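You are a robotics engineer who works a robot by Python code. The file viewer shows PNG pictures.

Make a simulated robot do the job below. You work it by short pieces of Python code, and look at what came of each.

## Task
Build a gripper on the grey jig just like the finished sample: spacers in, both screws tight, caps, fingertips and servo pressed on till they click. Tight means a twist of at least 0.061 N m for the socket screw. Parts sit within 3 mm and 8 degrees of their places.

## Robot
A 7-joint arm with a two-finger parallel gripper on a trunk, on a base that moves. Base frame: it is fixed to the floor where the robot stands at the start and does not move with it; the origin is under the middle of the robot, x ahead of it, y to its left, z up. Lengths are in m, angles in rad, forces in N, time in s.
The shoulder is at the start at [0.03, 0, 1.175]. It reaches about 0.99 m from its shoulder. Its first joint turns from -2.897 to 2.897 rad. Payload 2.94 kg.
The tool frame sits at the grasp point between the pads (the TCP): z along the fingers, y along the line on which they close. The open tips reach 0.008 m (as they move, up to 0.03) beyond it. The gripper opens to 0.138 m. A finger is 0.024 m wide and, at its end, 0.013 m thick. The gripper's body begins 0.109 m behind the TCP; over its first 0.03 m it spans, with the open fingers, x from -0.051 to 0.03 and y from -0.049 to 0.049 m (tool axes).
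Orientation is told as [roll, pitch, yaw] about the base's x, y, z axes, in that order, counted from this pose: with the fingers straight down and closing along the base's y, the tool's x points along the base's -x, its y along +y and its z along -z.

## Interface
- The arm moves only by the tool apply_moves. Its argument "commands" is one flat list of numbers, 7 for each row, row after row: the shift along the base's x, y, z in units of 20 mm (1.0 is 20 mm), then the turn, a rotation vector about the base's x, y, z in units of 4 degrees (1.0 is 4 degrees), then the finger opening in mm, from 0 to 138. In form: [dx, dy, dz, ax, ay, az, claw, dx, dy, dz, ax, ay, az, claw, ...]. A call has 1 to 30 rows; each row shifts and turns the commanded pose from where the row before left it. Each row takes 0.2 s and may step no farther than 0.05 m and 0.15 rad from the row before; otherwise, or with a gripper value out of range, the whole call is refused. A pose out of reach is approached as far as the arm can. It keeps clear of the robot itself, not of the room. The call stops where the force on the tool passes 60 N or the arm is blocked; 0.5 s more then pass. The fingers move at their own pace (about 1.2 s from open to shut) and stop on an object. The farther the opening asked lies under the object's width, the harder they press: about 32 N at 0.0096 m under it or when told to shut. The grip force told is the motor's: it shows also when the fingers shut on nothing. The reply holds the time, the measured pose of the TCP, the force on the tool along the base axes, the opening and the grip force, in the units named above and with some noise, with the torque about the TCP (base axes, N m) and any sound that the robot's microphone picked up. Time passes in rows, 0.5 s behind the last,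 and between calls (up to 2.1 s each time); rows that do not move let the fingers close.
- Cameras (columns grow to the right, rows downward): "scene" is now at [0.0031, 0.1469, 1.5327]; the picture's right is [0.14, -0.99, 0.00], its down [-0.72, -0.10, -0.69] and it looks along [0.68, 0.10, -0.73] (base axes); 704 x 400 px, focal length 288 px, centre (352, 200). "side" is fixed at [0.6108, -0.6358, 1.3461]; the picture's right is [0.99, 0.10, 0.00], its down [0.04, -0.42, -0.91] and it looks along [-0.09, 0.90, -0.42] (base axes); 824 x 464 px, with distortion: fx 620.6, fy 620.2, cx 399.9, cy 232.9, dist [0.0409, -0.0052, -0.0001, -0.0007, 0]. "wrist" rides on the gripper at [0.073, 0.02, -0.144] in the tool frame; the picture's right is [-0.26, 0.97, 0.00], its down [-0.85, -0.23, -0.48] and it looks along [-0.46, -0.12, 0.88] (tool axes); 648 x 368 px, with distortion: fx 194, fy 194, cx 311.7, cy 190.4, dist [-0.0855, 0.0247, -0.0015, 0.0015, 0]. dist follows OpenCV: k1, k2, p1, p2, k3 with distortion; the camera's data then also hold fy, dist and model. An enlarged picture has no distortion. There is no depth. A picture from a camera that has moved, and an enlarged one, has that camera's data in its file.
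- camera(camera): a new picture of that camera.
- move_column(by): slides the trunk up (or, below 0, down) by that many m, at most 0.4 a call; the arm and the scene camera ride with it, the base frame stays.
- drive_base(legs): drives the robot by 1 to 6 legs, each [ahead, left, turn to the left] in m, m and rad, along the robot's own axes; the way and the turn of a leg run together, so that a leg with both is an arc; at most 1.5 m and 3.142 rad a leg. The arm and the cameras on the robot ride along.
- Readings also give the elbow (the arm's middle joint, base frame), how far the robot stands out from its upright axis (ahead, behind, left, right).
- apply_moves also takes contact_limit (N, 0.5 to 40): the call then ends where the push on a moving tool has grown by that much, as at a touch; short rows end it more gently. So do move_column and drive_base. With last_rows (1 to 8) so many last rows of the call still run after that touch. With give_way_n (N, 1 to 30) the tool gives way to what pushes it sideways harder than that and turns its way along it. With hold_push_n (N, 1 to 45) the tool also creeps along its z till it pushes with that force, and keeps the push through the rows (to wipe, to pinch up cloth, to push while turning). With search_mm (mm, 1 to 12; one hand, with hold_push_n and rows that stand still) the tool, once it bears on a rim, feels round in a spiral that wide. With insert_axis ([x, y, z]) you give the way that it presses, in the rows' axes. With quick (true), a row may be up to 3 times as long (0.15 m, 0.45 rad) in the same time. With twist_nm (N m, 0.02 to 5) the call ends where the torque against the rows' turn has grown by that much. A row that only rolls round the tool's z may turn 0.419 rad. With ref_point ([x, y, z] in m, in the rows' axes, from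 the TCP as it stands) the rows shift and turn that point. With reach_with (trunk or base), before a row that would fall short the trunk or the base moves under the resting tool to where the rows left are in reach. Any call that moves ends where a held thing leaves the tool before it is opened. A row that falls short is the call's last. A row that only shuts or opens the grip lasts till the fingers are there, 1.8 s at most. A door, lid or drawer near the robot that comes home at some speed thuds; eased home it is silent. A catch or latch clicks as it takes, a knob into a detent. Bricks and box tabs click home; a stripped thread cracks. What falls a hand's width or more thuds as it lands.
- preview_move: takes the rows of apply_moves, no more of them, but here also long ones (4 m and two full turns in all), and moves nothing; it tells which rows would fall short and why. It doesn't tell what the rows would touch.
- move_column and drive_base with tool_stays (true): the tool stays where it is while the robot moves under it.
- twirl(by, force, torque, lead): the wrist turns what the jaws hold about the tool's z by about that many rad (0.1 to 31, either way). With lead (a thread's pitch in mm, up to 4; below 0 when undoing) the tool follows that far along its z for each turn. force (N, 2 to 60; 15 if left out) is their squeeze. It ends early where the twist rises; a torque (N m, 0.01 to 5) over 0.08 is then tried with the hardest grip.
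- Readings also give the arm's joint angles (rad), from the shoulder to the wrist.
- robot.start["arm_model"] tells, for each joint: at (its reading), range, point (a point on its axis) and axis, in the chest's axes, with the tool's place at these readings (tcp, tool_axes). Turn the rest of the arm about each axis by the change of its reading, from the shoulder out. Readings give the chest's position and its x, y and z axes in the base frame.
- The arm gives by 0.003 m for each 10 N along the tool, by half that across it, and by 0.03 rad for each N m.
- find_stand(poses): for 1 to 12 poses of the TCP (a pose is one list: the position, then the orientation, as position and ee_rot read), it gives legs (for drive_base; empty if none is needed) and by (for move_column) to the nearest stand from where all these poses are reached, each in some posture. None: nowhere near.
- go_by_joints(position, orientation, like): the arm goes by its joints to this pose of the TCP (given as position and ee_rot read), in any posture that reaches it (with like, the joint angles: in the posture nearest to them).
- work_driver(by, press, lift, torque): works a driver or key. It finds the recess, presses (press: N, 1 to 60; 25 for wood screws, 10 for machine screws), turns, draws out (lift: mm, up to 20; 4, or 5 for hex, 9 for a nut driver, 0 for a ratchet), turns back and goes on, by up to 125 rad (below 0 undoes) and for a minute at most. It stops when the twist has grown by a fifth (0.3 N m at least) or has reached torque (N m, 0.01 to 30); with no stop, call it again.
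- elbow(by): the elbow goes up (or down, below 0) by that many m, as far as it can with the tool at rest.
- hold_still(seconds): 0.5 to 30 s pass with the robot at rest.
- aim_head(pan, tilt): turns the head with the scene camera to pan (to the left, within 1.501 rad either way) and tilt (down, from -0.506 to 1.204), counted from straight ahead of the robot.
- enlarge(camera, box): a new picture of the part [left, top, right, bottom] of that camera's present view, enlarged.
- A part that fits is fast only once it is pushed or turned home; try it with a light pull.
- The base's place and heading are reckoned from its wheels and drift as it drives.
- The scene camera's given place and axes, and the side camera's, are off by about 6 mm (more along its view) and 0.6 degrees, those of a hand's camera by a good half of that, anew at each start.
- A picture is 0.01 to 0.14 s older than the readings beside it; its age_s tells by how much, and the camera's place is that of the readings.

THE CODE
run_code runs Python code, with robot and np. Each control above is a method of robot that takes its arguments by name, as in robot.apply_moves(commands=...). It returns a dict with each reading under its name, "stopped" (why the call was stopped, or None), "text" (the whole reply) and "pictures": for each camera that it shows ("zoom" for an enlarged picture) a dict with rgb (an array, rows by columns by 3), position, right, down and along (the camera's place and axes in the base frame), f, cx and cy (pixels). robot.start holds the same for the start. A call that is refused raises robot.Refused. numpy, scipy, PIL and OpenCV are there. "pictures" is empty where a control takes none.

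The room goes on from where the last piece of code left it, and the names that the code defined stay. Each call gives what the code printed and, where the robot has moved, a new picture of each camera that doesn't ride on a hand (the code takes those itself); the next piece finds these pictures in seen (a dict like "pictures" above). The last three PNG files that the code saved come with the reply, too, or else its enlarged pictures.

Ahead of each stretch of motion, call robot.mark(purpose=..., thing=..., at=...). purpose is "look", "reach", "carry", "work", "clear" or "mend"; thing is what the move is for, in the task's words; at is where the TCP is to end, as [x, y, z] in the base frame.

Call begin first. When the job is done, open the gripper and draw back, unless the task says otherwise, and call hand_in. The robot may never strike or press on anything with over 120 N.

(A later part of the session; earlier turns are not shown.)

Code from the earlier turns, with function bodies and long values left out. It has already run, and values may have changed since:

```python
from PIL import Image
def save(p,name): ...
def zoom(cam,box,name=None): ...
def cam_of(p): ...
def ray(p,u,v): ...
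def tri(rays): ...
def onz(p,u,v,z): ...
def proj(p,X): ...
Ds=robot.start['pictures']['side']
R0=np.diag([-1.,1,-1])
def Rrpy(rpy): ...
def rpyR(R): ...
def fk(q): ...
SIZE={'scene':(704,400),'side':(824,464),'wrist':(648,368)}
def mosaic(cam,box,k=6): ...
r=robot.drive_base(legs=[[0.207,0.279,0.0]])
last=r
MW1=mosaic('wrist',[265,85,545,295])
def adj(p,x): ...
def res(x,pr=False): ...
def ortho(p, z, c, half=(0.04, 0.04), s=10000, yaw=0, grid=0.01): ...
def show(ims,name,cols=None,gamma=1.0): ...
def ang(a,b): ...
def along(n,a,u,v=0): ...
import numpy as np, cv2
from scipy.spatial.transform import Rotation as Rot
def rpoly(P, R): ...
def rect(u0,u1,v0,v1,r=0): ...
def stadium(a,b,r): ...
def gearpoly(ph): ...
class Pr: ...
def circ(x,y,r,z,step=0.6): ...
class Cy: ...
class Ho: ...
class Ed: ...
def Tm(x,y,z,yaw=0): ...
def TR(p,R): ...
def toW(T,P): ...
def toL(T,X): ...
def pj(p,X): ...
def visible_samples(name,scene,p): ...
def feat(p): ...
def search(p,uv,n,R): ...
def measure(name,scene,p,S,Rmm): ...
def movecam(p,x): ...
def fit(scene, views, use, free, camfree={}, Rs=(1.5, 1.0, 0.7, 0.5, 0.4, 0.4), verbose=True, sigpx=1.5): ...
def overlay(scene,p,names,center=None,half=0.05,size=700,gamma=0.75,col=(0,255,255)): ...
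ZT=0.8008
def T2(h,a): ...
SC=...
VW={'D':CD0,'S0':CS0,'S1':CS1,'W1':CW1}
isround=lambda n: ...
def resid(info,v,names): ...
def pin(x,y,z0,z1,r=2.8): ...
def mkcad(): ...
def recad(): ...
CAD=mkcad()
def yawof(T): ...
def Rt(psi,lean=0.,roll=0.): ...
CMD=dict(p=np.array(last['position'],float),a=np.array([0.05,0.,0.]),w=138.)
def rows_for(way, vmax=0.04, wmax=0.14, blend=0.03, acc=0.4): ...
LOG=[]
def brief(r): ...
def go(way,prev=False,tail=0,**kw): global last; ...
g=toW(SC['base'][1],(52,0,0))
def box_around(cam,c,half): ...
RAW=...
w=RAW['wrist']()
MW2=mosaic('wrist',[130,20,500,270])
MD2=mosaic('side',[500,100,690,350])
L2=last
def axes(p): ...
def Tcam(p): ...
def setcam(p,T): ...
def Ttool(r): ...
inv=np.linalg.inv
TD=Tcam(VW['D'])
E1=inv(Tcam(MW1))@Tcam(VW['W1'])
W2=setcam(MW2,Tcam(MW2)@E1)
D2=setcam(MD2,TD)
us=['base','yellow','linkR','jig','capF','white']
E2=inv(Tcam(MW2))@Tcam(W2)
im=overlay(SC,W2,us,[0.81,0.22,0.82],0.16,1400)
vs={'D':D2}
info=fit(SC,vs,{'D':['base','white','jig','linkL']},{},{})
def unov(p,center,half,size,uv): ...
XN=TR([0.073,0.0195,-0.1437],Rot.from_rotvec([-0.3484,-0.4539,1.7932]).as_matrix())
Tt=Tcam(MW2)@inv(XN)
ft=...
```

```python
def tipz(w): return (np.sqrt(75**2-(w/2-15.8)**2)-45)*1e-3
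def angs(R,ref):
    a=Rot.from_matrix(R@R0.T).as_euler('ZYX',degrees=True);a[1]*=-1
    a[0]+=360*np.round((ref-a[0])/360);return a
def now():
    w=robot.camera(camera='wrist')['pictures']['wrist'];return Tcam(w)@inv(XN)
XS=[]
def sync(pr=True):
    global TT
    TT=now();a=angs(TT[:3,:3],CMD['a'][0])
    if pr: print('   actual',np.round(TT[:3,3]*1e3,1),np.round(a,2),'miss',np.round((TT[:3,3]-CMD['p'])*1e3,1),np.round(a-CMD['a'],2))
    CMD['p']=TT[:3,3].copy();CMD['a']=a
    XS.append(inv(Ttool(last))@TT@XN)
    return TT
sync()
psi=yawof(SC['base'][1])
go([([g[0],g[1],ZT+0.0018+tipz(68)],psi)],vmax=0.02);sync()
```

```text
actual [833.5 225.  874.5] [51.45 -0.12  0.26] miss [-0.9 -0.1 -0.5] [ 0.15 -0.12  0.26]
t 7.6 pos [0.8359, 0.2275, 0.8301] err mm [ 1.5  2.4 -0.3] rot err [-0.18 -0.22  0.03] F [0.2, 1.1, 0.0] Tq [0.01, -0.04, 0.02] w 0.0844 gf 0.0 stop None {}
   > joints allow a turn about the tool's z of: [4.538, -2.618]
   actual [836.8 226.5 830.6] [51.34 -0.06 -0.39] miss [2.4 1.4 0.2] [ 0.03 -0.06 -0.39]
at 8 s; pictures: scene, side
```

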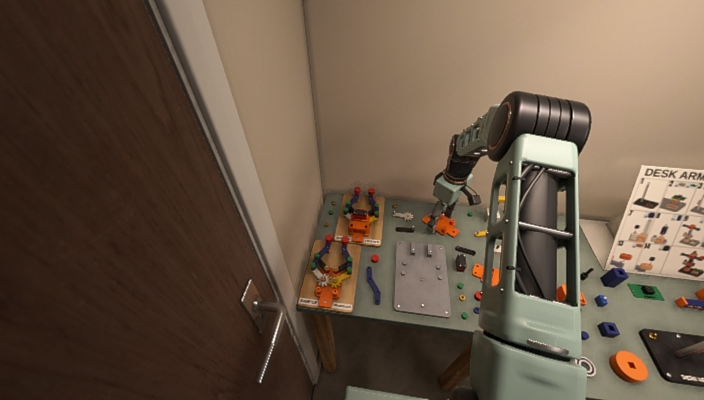

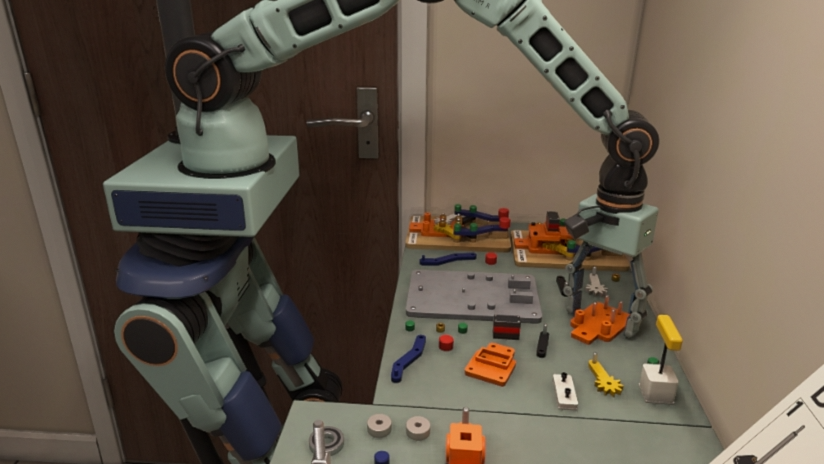

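```python
WLOG=[(Tcam(MW1),Tcam(VW['W1'])),(Tcam(MW2),Tcam(W2))]
EH=E2.copy()
def wview(box=(200,60,440,220),us=('base',),Rs=(3,2,1.5,1,0.7,0.5,0.4),verbose=False):
    m=mosaic('wrist',list(box));W=setcam(m,Tcam(m)@EH);W['rep']=Tcam(m)
    if us: fit(SC,{'W':W},{'W':list(us)},{}, {'W':[.003]*3+[.006]*3},Rs=Rs,verbose=verbose)
    return W
XT=XN@E2   # true camera in the tool frame, first guess
for k in range(3):
    W=wview((180,20,460,200),us=('base','jig','yellow'))
    Tv=Tcam(W)@inv(XT);Tr=W['rep']@inv(XN)
    print('vis',np.round(Tv[:3,3]*1e3,2),np.round(angs(Tv[:3,:3],50),2),'rep',np.round(Tr[:3,3]*1e3,2),np.round(angs(Tr[:3,:3],50),2),last['position'],last['joint angles'],last['chest position'],last['chest axes'][0])
    if k<2: last=robot.hold_still(seconds=0.5)
print(last['text'])
Image.fromarray(overlay(SC,W,['base','jig','yellow'],[0.82,0.21,0.82],0.12,1000)).save('a.png')
```

```text
vis [834.99 225.69 830.73] [51.47 -0.16 -0.34] rep [836.81 226.49 830.56] [51.34 -0.06 -0.39] [0.8359, 0.2275, 0.8301] [0.14, 1.049, 0.087, 1.311, -0.112, 0.782, -0.915] [0.2056, 0.2798, 1.1747] [1.0, 0.0005, 0.0]
vis [834.52 225.46 830.98] [51.47 -0.14 -0.37] rep [836.74 226.41 830.68] [51.34 -0.04 -0.4 ] [0.8358, 0.2274, 0.8302] [0.14, 1.049, 0.087, 1.311, -0.112, 0.782, -0.915] [0.2056, 0.2797, 1.1747] [1.0, 0.0005, 0.0]
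vis [834.52 225.5  831.  ] [51.47 -0.14 -0.37] rep [836.74 226.41 830.68] [51.34 -0.04 -0.4 ] [0.8358, 0.2274, 0.8302] [0.14, 1.049, 0.087, 1.311, -0.112, 0.782, -0.915] [0.2056, 0.2797, 1.1747] [1.0, 0.0005, 0.0]
t: 8.6
position: [0.8358, 0.2274, 0.8302]
ee_rot: [-0.005, 0.0, 0.896]
force: [0.3, 0.0, -0.3]
mean force: [-0.07, -0.15, -0.17]
wrist_torque: [-0.02, -0.01, -0.02]
gripper_width: 0.0844
grasp_force: 0.1
joint angles: [0.14, 1.049, 0.087, 1.311, -0.112, 0.782, -0.915]
elbow: [0.5619, 0.2377, 1.325]
trunk travel left (down, up): [-0.395, 0.058]
robot x, y, heading: [0.2057, 0.2799, -0.002]
stands out: [0.685, 0.283, 0.283, 0.283]
chest position: [0.2056, 0.2797, 1.1747]
chest axes: [[1.0, 0.0005, 0.0], [-0.0005, 1.0, 0.0], [0.0, 0.0, 1.0]]
head pan, tilt: [0.143, 0.813]
at 9 s; pictures: scene, side, a.png
```

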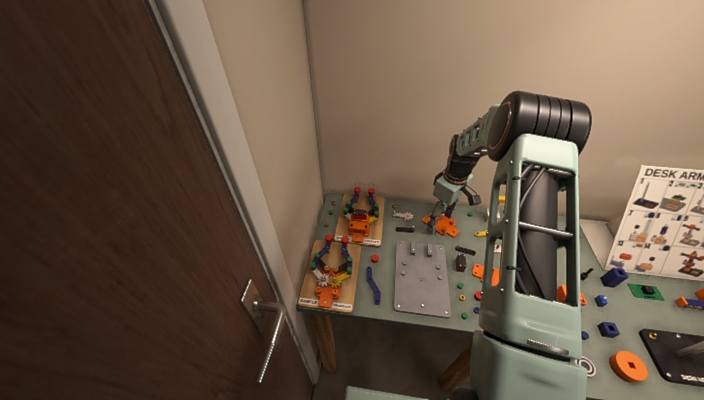

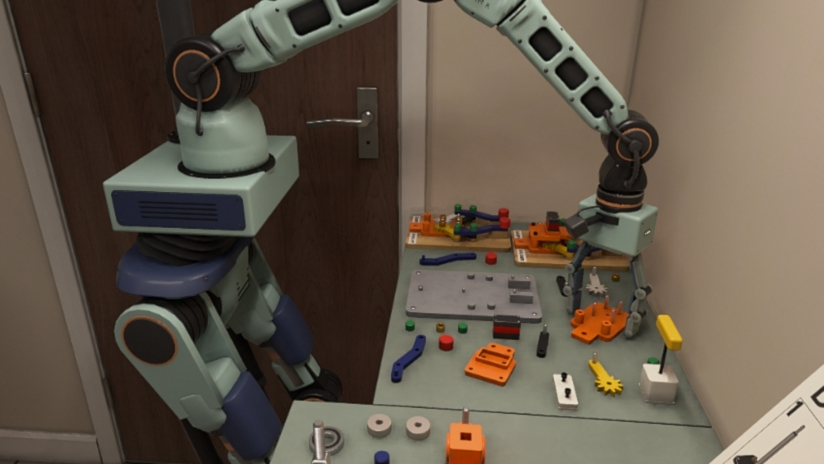

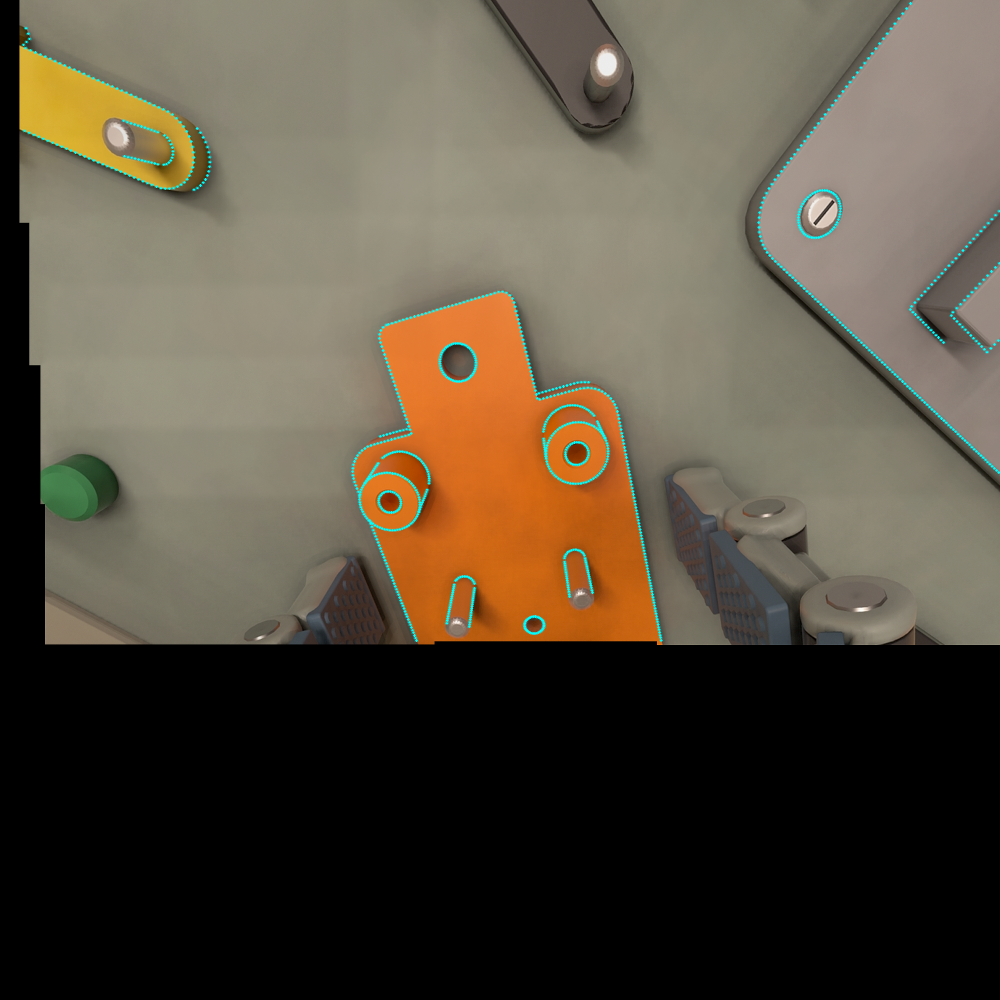

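```python
CMD['a']=np.array([51.17,0.12,-0.26]);CMD['p']=Tv[:3,3].copy()
def grip(w,n=1,**kw):
    global last
    last=robot.apply_moves(commands=[0,0,0,0,0,0,float(w)]*n,**kw);CMD['w']=float(w);LOG.append({k:v for k,v in last.items() if k!='pictures'});brief(last);return last
grip(59,2)
def sview(c,half=(0.05,0.04)):
    m=mosaic('side',box_around('side',c,half));return setcam(m,TD)
D=sview([0.83,0.22,0.84],(0.09,0.07));save(D,'a.png')
W=wview((180,20,460,230),us=('jig','yellow'),Rs=(1.5,1,0.7,0.5,0.4),verbose=True);save(W,'b.png')
```

```text
t 9.5 pos [0.8358, 0.2274, 0.8303] err mm [ 1.3  1.9 -0.7] rot err [-0.11  0.05  0.17] F [0.1, -0.7, 0.8] Tq [-0.05, 0.06, -0.02] w 0.068 gf 25.1 stop None {'mean force': [-0.08, 0.16, 0.02]}
   > mean force: [-0.08, 0.16, 0.02]
   > joints allow a turn about the tool's z of: [4.538, -2.618]
   W d mm [-0.49  1.34  0.62] deg [-0.63  0.24  0.72] | sd [0.66 0.45 0.14] [0.15 0.23 0.02]
at 10 s; pictures: scene, side, a.png, b.png
```

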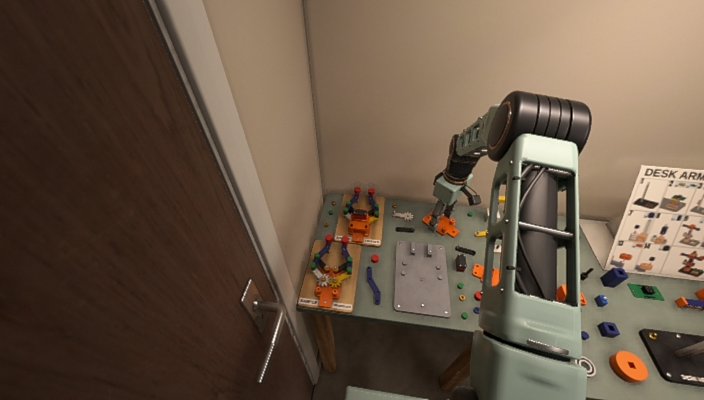

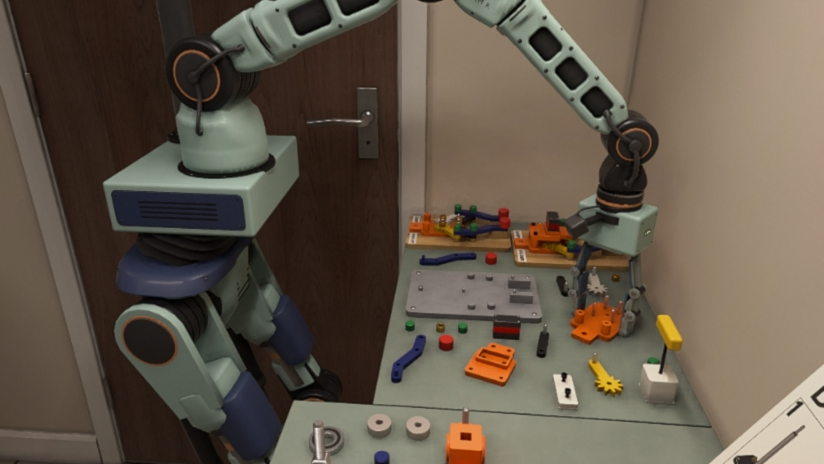

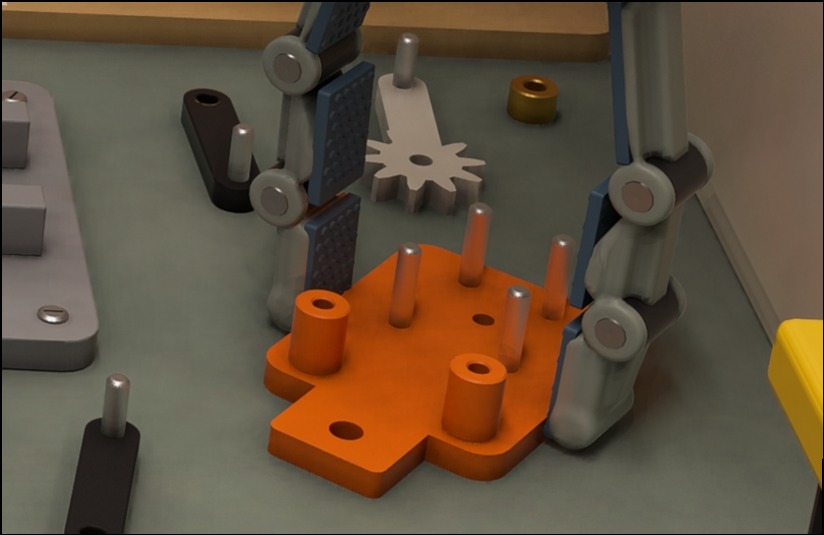

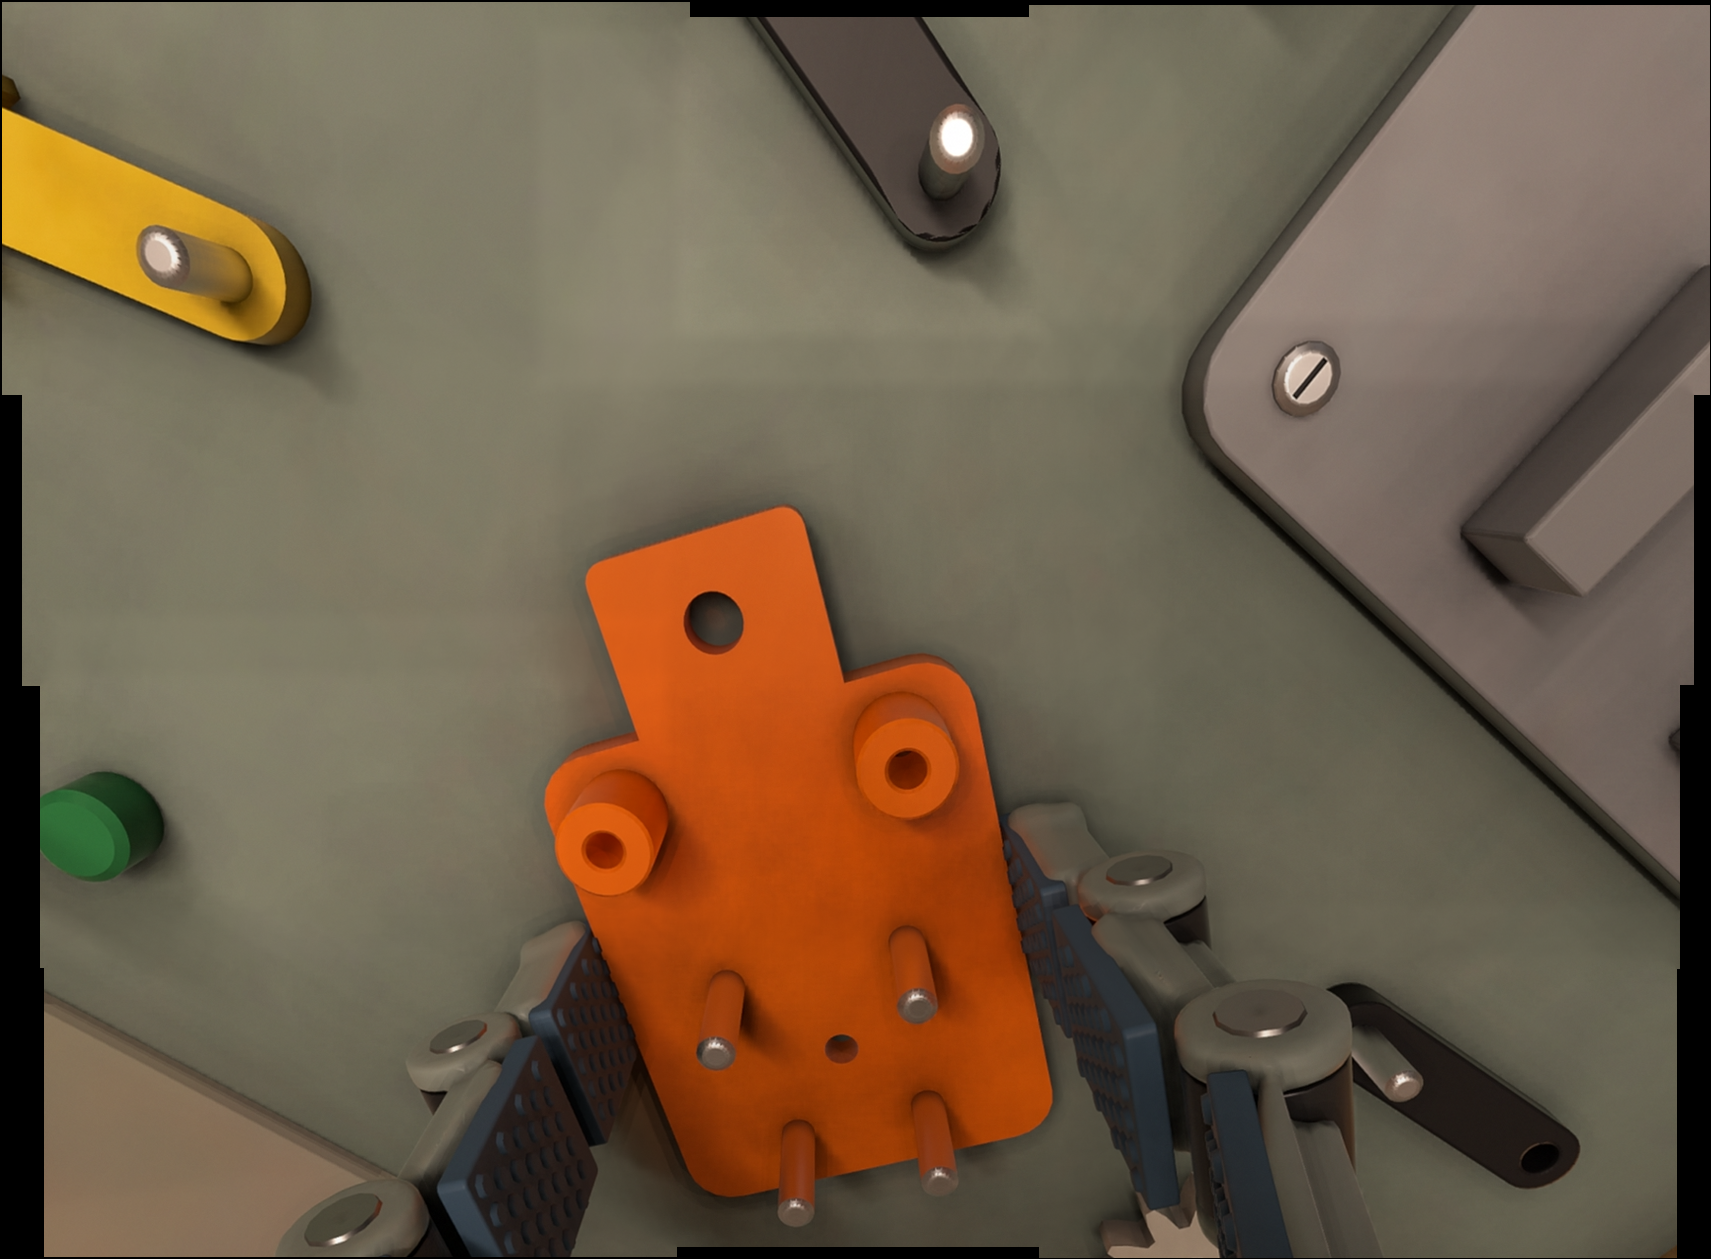

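```python
J=SC['jig'][1];JY=yawof(J)
def jw(u,v,z=0): return toW(J,(u,v,z))
def handcad(w):
    h=w/2;tz=tipz(w)*1e3;c=[]
    for s in (1,-1):
        for (x,y0,y1,z0,z1) in ((12.6,0.2,15.5,tz-32,tz+0.5),(15.5,0.2,24,tz-88,tz-28)):
            a,b=sorted((s*(h+y0),s*(h+y1)));c.append(Pr(rect(-x,x,a,b),z0,z1,edges=False))
        a,b=sorted((s*min(h,18),s*max(h+24,42)));c.append(Pr(rect(-14,14,a,b),-125,tz-86,edges=False))
    c.append(Pr(rect(-51,31,-56,56),-185,-107,edges=False));c.append(Pr(rect(-42,42,-42,42,20),-320,-185,edges=False))
    return c
def sethand(T): SC['hand']=(handcad(last['gripper_width']*1e3),T)
HELD=inv(Tv)@SC['base'][1]
p0=CMD['p'].copy();tgt=jw(52,0,0)+[0,0,p0[2]-ZT]
robot.mark(purpose='carry',thing='base plate',at=tgt.tolist())
go([(p0+[0,0,0.065],(51.17,0,0)),(tgt+[0,0,0.05],JY-0.2),(tgt+[0,0,0.010],)],tail=2,vmax=0.035)
Tg=TR(CMD['p'],Rt(JY))
SC['base']=(CAD['base'],Tg@HELD);sethand(Tg)
m=mosaic('wrist',[170,20,480,260]);W=setcam(m,Tg@XT);W['rep']=Tcam(m)
D=sview([0.61,0.29,0.83],(0.1,0.06))
show([overlay(SC,W,['base','jig'],jw(60,0,10),0.1,900),overlay(SC,D,['base','jig'],jw(60,0,10),0.1,900)],'a.png')
```

```text
t 12.4 pos [0.599, 0.2878, 0.8504] err mm [ 1.3 -0.2 -0.6] rot err [-0.11 -0.    0.09] F [0.1, -0.4, 0.1] Tq [-0.03, 0.01, 0.0] w 0.068 gf 25.1 stop None {'mean force': [0.24, -0.26, -0.89]}
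   > mean force: [0.24, -0.26, -0.89]
   > joints allow a turn about the tool's z of: [4.014, -4.014]
at 12 s; pictures: scene, side, a.png
```

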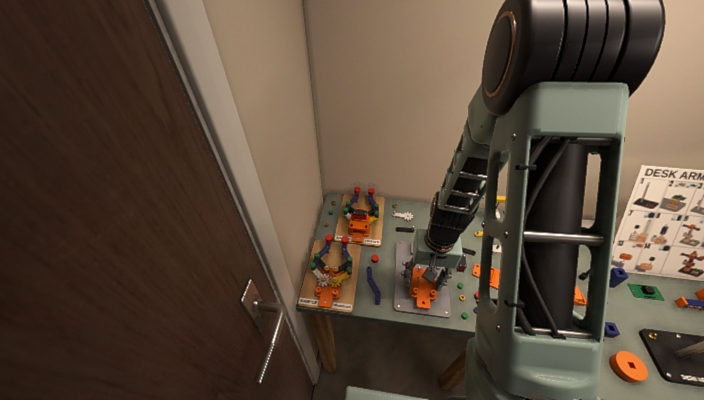

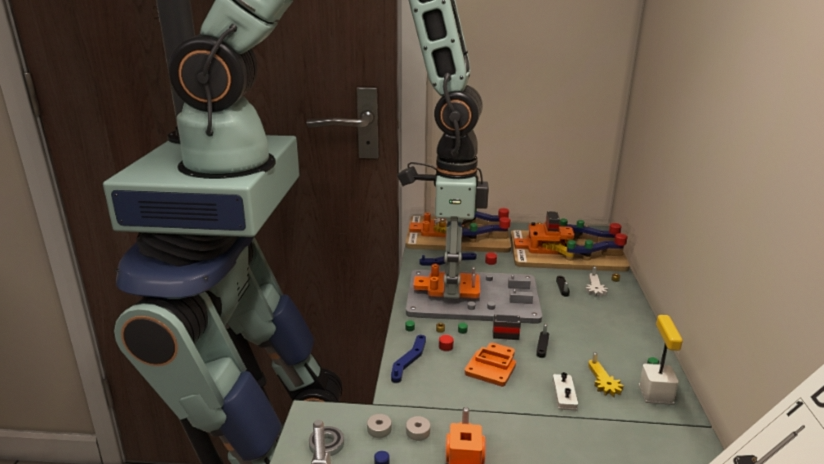

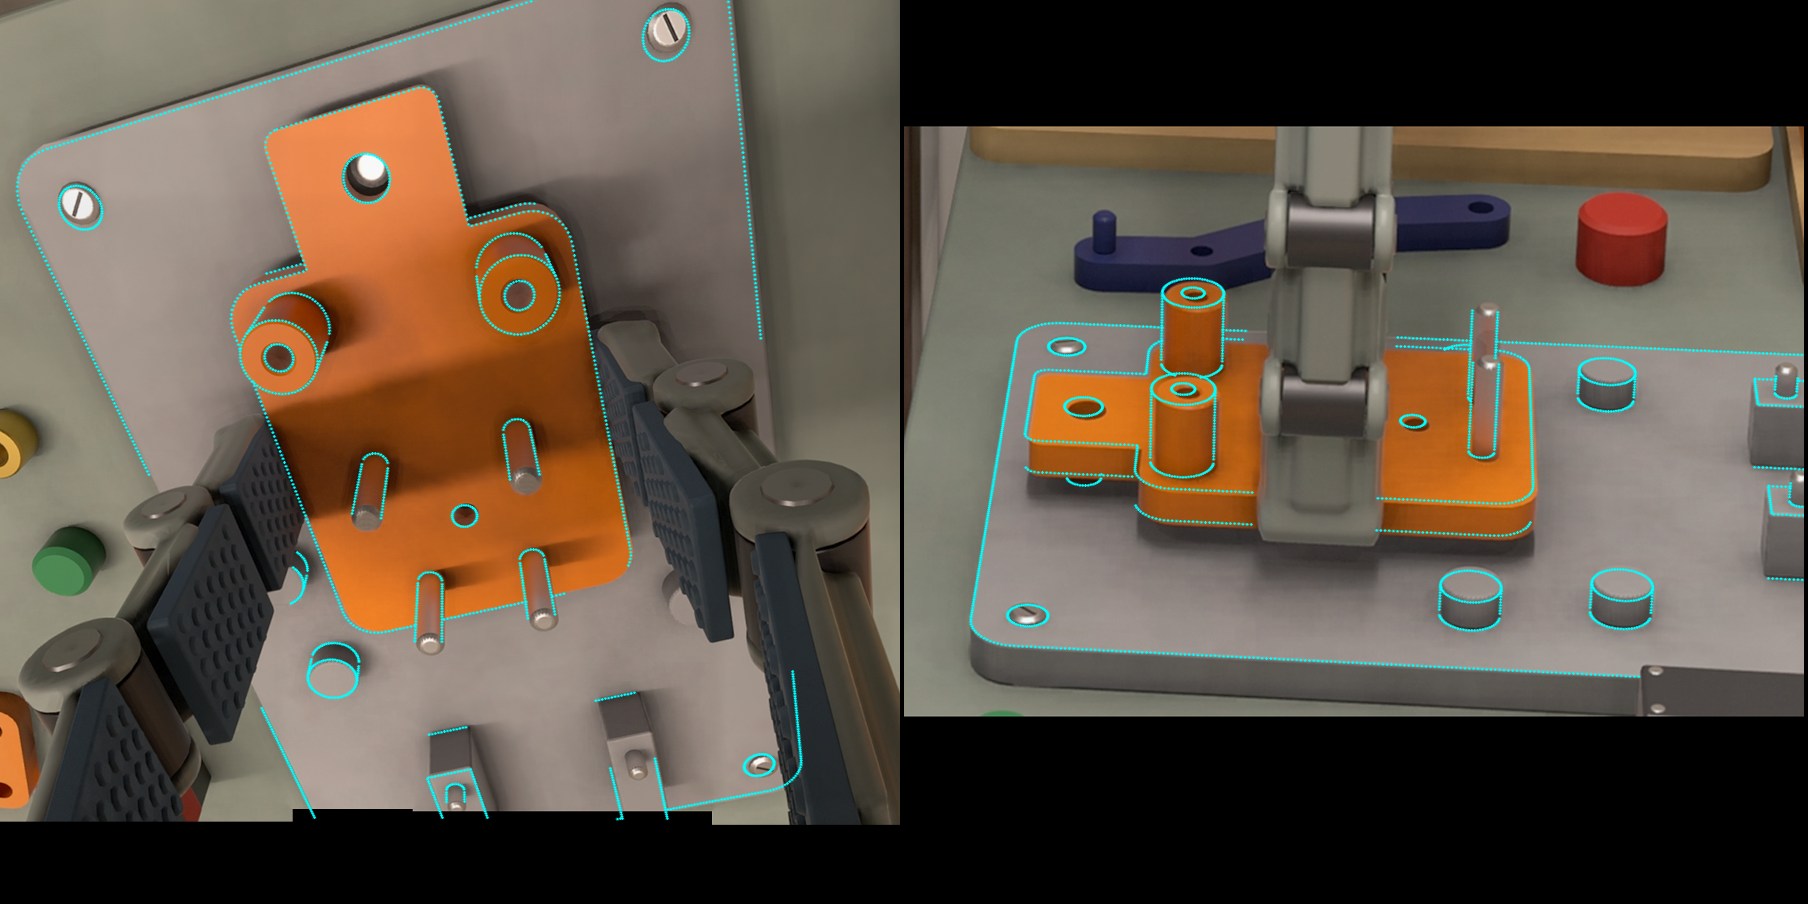

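```python
def injig(n,pts=((0,0,0),)):
    T=inv(J)@SC[n][1];e=Rot.from_matrix(T[:3,:3]).as_euler('ZYX',degrees=True)
    print(n,'in jig:',[np.round(toW(T,p)*1e3,2).tolist() for p in pts],'yaw/pitch/roll',np.round(e,2));return T
def toolvis(W):
    T=Tcam(W)@inv(XT);Tr=W['rep']@inv(XN)
    print('tool vis',np.round(T[:3,3]*1e3,2),np.round(angs(T[:3,:3],CMD['a'][0]),2),'cmd',np.round(CMD['p']*1e3,2),np.round(CMD['a'],2),'rep',np.round(Tr[:3,3]*1e3,2),np.round(angs(Tr[:3,:3],CMD['a'][0]),2));return T
six=[.002]*3+[.03]*3;cam6=[.002]*3+[.006]*3
fit(SC,{'W':W,'D':D},{'W':['base','jig'],'D':['base']},{'base':six},{'W':cam6},Rs=(2,1.5,1,0.7,0.5,0.4,0.4))
injig('base',((0,0,0),(73,0,0)));Tv=toolvis(W)
show([overlay(SC,W,['base','jig'],jw(60,0,10),0.1,900),overlay(SC,D,['base','jig'],jw(60,0,10),0.1,900)],'a.png')
```

```text
base d mm [ 0.85 -0.43 -0.73] deg [-0.09  0.24  0.32] | sd [0.02 0.05 0.05] [0.06 0.04 0.03]
   W d mm [ 0.95  1.08 -1.09] deg [-0.45 -0.03 -0.12] | sd [0.11 0.23 0.09] [0.06 0.04 0.02]
base in jig: [[0.58, -0.27, 9.14], [73.58, -0.07, 9.02]] yaw/pitch/roll [0.15 0.1  0.29]
tool vis [598.69 287.78 850.09] [ 0.28  0.02 -0.45] cmd [597.71 287.97 851.  ] [0.2 0.  0. ] rep [600.8  288.57 850.45] [ 0.24 -0.07 -0.14]
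at 12 s; pictures: a.png
```

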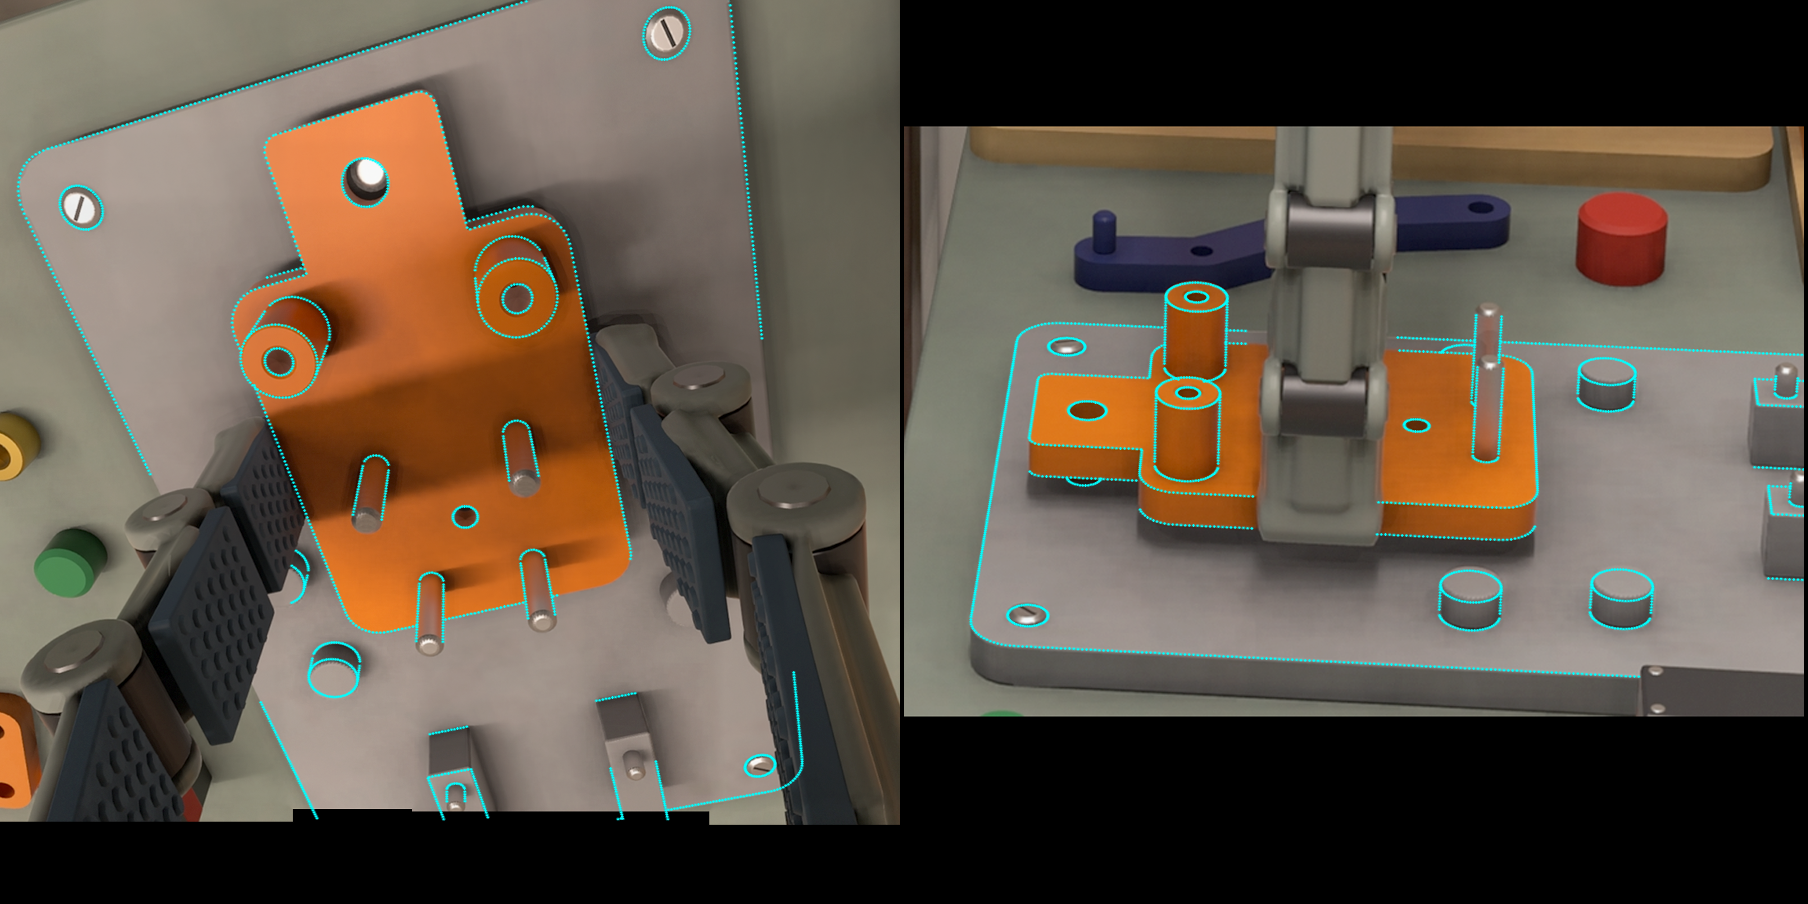

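```python
CMD['p']=Tv[:3,3].copy();p0=CMD['p'].copy();d=np.array([-0.00058,0.00014,0])
go([(p0+d+[0,0,-0.0015],CMD['a'][0]-0.1),(p0+d+[0,0,-0.0096],)],vmax=0.003,blend=0.001,contact_limit=6)
def shift(n,d): T=SC[n][1].copy();T[:3,3]+=d;SC[n]=(SC[n][0],T)
shift('base',CMD['p']-p0 if not last['stopped'] else d+[0,0,-0.009]);sethand(TR(p0+d+[0,0,-0.009],Rt(JY)))
D=sview([0.61,0.29,0.83],(0.1,0.06))
fit(SC,{'D':D},{'D':['base']},{'base':[.002,.0003,.002,.01,.01,.01]},{},Rs=(2,1.5,1,0.7,0.5,0.4,0.4));injig('base',((0,0,0),(73,0,0)))
Image.fromarray(overlay(SC,D,['base'],jw(50,0,10),0.08,900)).save('a.png')
```

```text
t 13.9 pos [0.5997, 0.2881, 0.84] err mm [ 1.6  0.2 -0.5] rot err [-0.23 -0.06  0.19] F [1.3, 0.9, -1.0] Tq [0.08, -0.09, -0.01] w 0.068 gf 25.0 stop None {}
   > joints allow a turn about the tool's z of: [4.014, -4.189]
   base d mm [-0.46  0.23  1.02] deg [-0.01 -0.1   0.03] | sd [0.03 0.27 0.15] [0.07 0.06 0.08]
base in jig: [[-0.46, 0.11, 0.56], [72.54, 0.34, 0.56]] yaw/pitch/roll [0.18 0.   0.28]
at 14 s; pictures: scene, side, a.png
```

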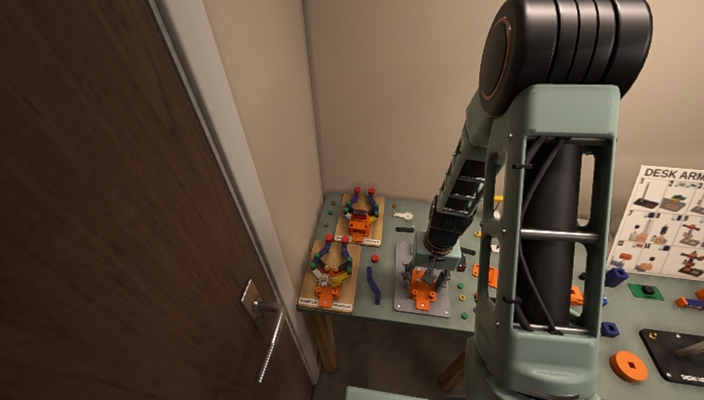

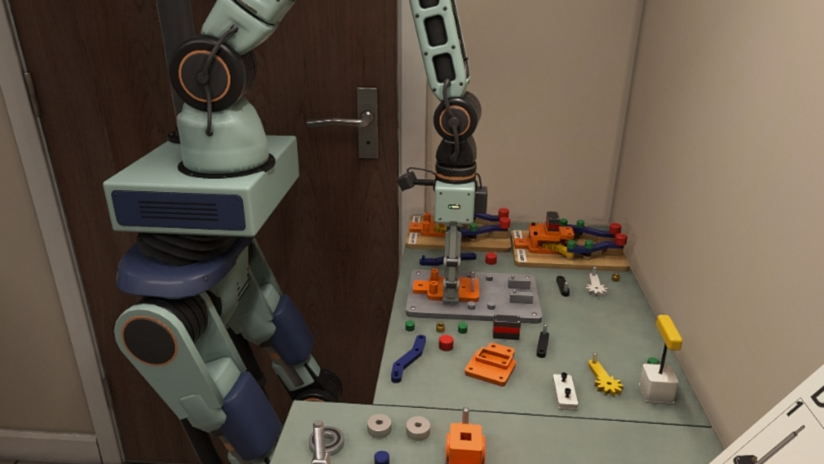

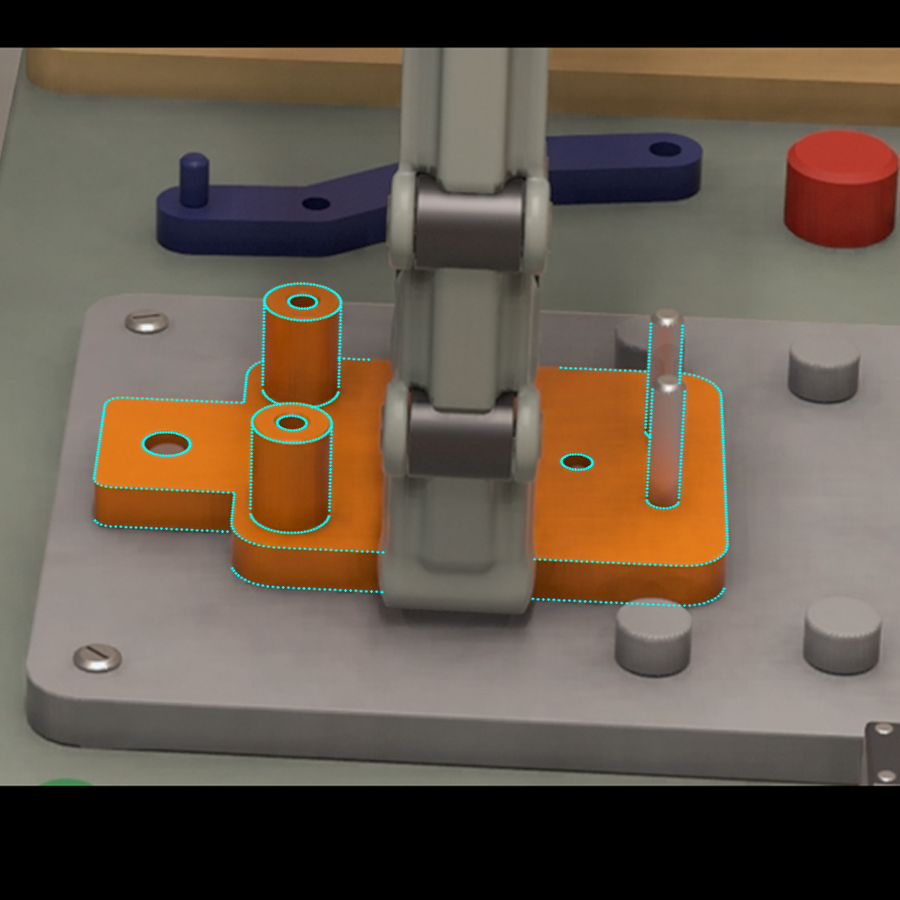

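```python
CMD['p']=np.array([0.5975,0.28795,0.84105])
robot.mark(purpose='clear',thing='base plate',at=(CMD['p']+[0,0,0.05]).tolist())
grip(78)
SC['base']=(CAD['base'],J.copy())
g=toW(SC['yellow'][1],(33,0,0));psi=yawof(SC['yellow'][1]);g[2]=ZT+0.0022+tipz(14)
robot.mark(purpose='reach',thing='yellow gear link',at=g.tolist())
p0=CMD['p'].copy()
go([(p0+[0,0,0.065],),([g[0],g[1],0.895],psi-0.1,26),(g,)],tail=2,vmax=0.035)
def wlook(us,box=(170,20,480,260),Tg=None,verbose=False):
    if Tg is None: Tg=TR(CMD['p'],Rt(*(CMD['a']+[0.15,0,0])))
    sethand(Tg);m=mosaic('wrist',list(box));W=setcam(m,Tg@XT);W['rep']=Tcam(m)
    if us:
        fit(SC,{'W':W},{'W':list(us)},{},{'W':cam6},Rs=(2.5,2,1.5,1,0.7,0.5,0.4),verbose=verbose);sethand(Tcam(W)@inv(XT))
    return W
W=wlook(['yellow','scr1','scr2','capF','linkR','bridge'],verbose=True);Tv=toolvis(W)
D=sview(g,(0.09,0.06))
show([overlay(SC,W,['yellow','scr1','scr2','capF','linkR','bridge'],g-[0,0,0.03],0.1,900),overlay(SC,D,['yellow'],g-[0,0,0.01],0.06,900)],'a.png')
```

```text
t 14.4 pos [0.5982, 0.2875, 0.8398] err mm [ 0.7 -0.5 -1.2] rot err [-0.11  0.06  0.19] F [0.4, 0.1, 0.5] Tq [0.02, -0.02, 0.01] w 0.078 gf 0.0 stop None {'mean force': [0.41, 0.04, -0.36]}
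   > mean force: [0.41, 0.04, -0.36]
   > joints allow a turn about the tool's z of: [4.014, -4.189]
t 18.7 pos [0.8087, 0.0986, 0.8308] err mm [ 1.5 -0.8 -1.7] rot err [-0.06 -0.01 -0.14] F [0.2, 0.1, -0.3] Tq [0.01, 0.0, -0.01] w 0.0265 gf 0.1 stop None {'mean force': [0.03, 0.22, -0.15]}
   > mean force: [0.03, 0.22, -0.15]
   > joints allow a turn about the tool's z of: [5.76, -1.396]
   W d mm [-0.66 -0.59 -0.71] deg [-0.06 -0.21 -0.31] | sd [0.09 0.12 0.07] [0.04 0.03 0.01]
tool vis [807.5   98.69 831.69] [104.6   -0.11  -0.18] cmd [807.24  99.44 832.48] [104.77   0.     0.  ] rep [808.16  99.81 832.68] [104.56  -0.05  -0.12]
at 19 s; pictures: scene, side, a.png
```

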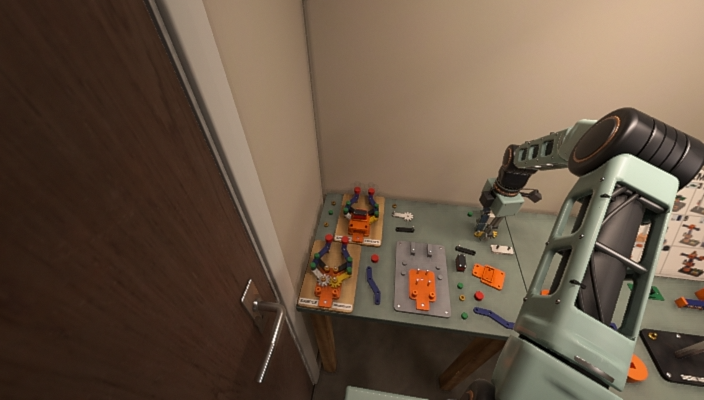

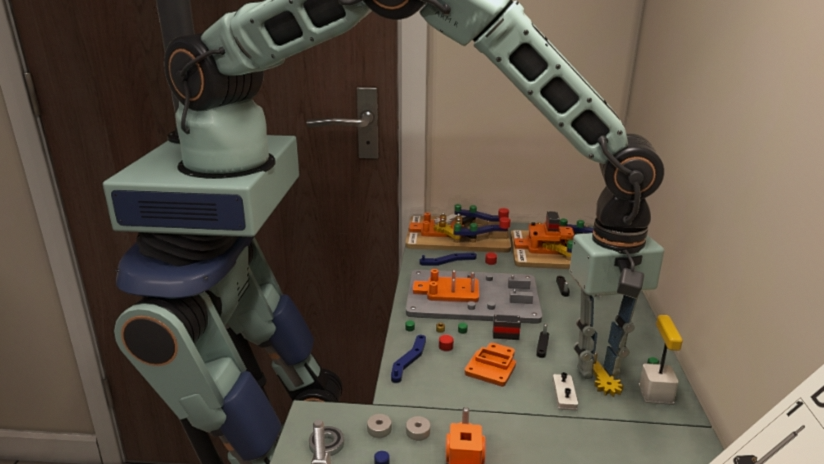

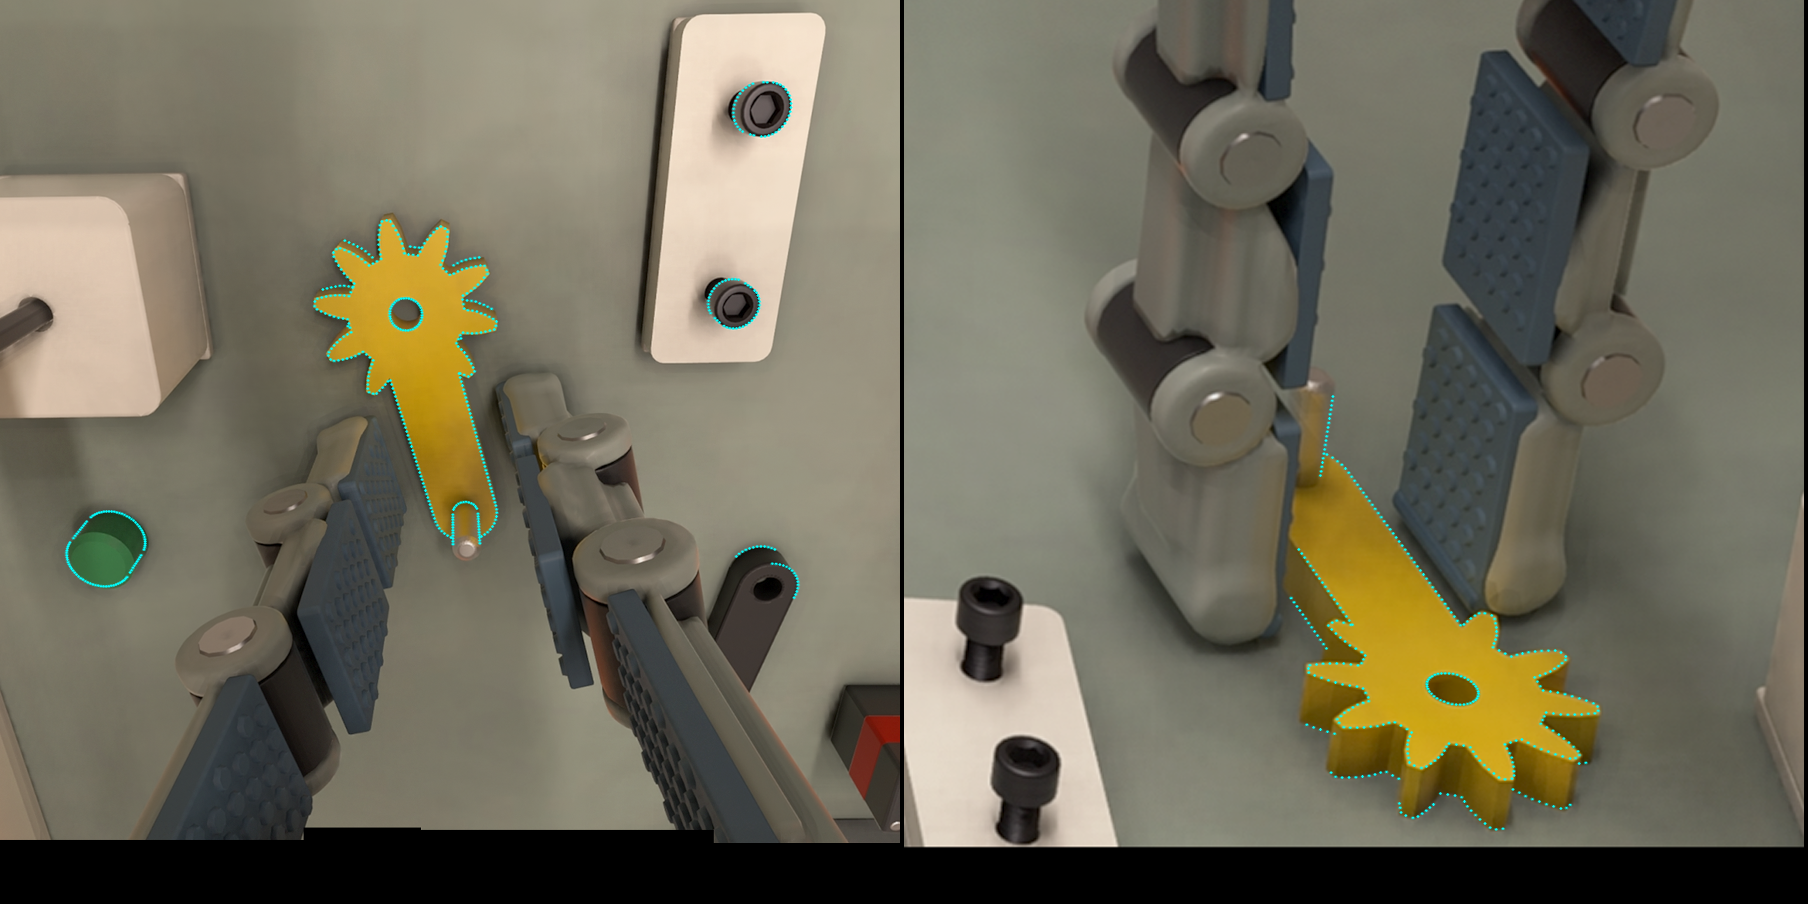

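```python
TS=Tcam(VW['S1'])
def cview(c,half=(0.1,0.08)):
    m=mosaic('scene',box_around('scene',c,half));return setcam(m,TS)
D=sview(jw(60,0,10),(0.12,0.06));S=cview(jw(80,0,10),(0.14,0.14))
fit(SC,{'S':S},{'S':['jig']},{},{'S':[.001]*3+[.002]*3},Rs=(2,1.5,1,0.7,0.5))
fit(SC,{'D':D,'S':S},{'D':['base'],'S':['base']},{'base':six},{},Rs=(1.5,1,0.7,0.5,0.4,0.4));injig('base',((0,0,0),(73,0,0),(56,-15.5,32),(56,15.5,32)))
grip(6,2)
HELD=inv(Tv)@SC['yellow'][1]
def plan_place(n,Tpart,psi_ref):
    T=Tpart@inv(HELD);return T[:3,3],angs(T[:3,:3],psi_ref)
B=SC['base'][1]
def bw(u,v,z=0): return toW(SC['base'][1],(u,v,z))
tp,ta=plan_place('yellow',Tm(*bw(56,-15.5,35.5),np.radians(JY-50)),-50);print(tp,ta)
p0=CMD['p'].copy()
robot.mark(purpose='carry',thing='yellow gear link',at=(tp-[0,0,0.0275]).tolist())
go([(p0+[0,0,0.07],),(tp+[0,0,0.025],ta[0]),(tp,)],tail=2,vmax=0.035)
def hoverfit(n,statics,pts,c,half=0.06,box=(200,40,450,250),sig=None,useD=True):
    global W,D,Tv
    Tg=TR(CMD['p'],Rt(*CMD['a']));SC[n]=(SC[n][0],Tg@HELD)
    W=wlook(statics,box,Tg);Tv=Tcam(W)@inv(XT);SC[n]=(SC[n][0],Tv@HELD)
    D=sview(c,(0.1,0.055))
    u={'W':[n]+list(statics)}
    if useD: u['D']=[n]
    fit(SC,{'W':W,'D':D},u,{n:six if sig is None else sig},{'W':cam6},Rs=(1.5,1,0.7,0.5,0.4,0.4))
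    T=injig(n,pts);Tv=toolvis(W)
    show([overlay(SC,W,[n]+list(statics),c,half,900),overlay(SC,D,[n]+list(statics),c,half,900)],'a.png');return T
T=hoverfit('yellow',['base','jig'],((0,0,0),(46,0,0)),jw(65,-20,30))
```

```text
S d mm [ 0.74  0.21 -0.12] deg [-0.01  0.03 -0.01] | sd [0.57 0.75 0.61] [0.06 0.05 0.03]
   base d mm [-0.47 -0.13 -0.14] deg [-0.06  0.    0.15] | sd [0.02 0.04 0.04] [0.06 0.04 0.04]
base in jig: [[-0.47, -0.13, -0.14], [72.53, 0.07, -0.14], [55.57, -15.44, 31.88], [55.49, 15.56, 31.84]] yaw/pitch/roll [ 0.15  0.   -0.06]
t 19.6 pos [0.8093, 0.1001, 0.8319] err mm [ 2.1  0.7 -0.6] rot err [-0.06 -0.01 -0.14] F [-0.1, 0.0, 0.7] Tq [-0.02, 0.01, -0.01] w 0.0143 gf 20.7 stop None {'mean force': [-0.01, -0.2, 0.29]}
   > mean force: [-0.01, -0.2, 0.29]
   > joints allow a turn about the tool's z of: [5.76, -1.396]
[0.6222 0.248  0.8771] [-49.8614  -0.1124  -0.1847]
t 24.7 pos [0.6218, 0.2476, 0.8759] err mm [-0.4 -0.4 -1.2] rot err [-0.29 -0.02 -0.27] F [-0.9, 0.7, -0.2] Tq [0.01, -0.02, 0.0] w 0.0143 gf 20.7 stop None {'mean force': [0.11, 0.47, -0.41]}
   > mean force: [0.11, 0.47, -0.41]
   > joints allow a turn about the tool's z of: [3.316, -4.887]
   yellow d mm [ 0.13  0.44 -0.59] deg [ 0.56 -0.25 -0.45] | sd [0.05 0.07 0.1 ] [0.31 0.26 0.07]
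   W d mm [ 0.01  0.01 -0.01] deg [-0.  0.  0.] | sd [0.11 0.14 0.05] [0.04 0.03 0.01]
yellow in jig: [[54.25, -14.63, 34.36], [83.43, -50.19, 34.3]] yaw/pitch/roll [-50.64   0.08   0.21]
tool vis [620.76 248.49 876.74] [-50.05   0.09  -0.53] cmd [622.22 247.99 877.07] [-49.86   0.     0.  ] rep [622.56 247.64 877.17] [-50.05   0.14  -0.25]
at 25 s; pictures: scene, side, a.png
```

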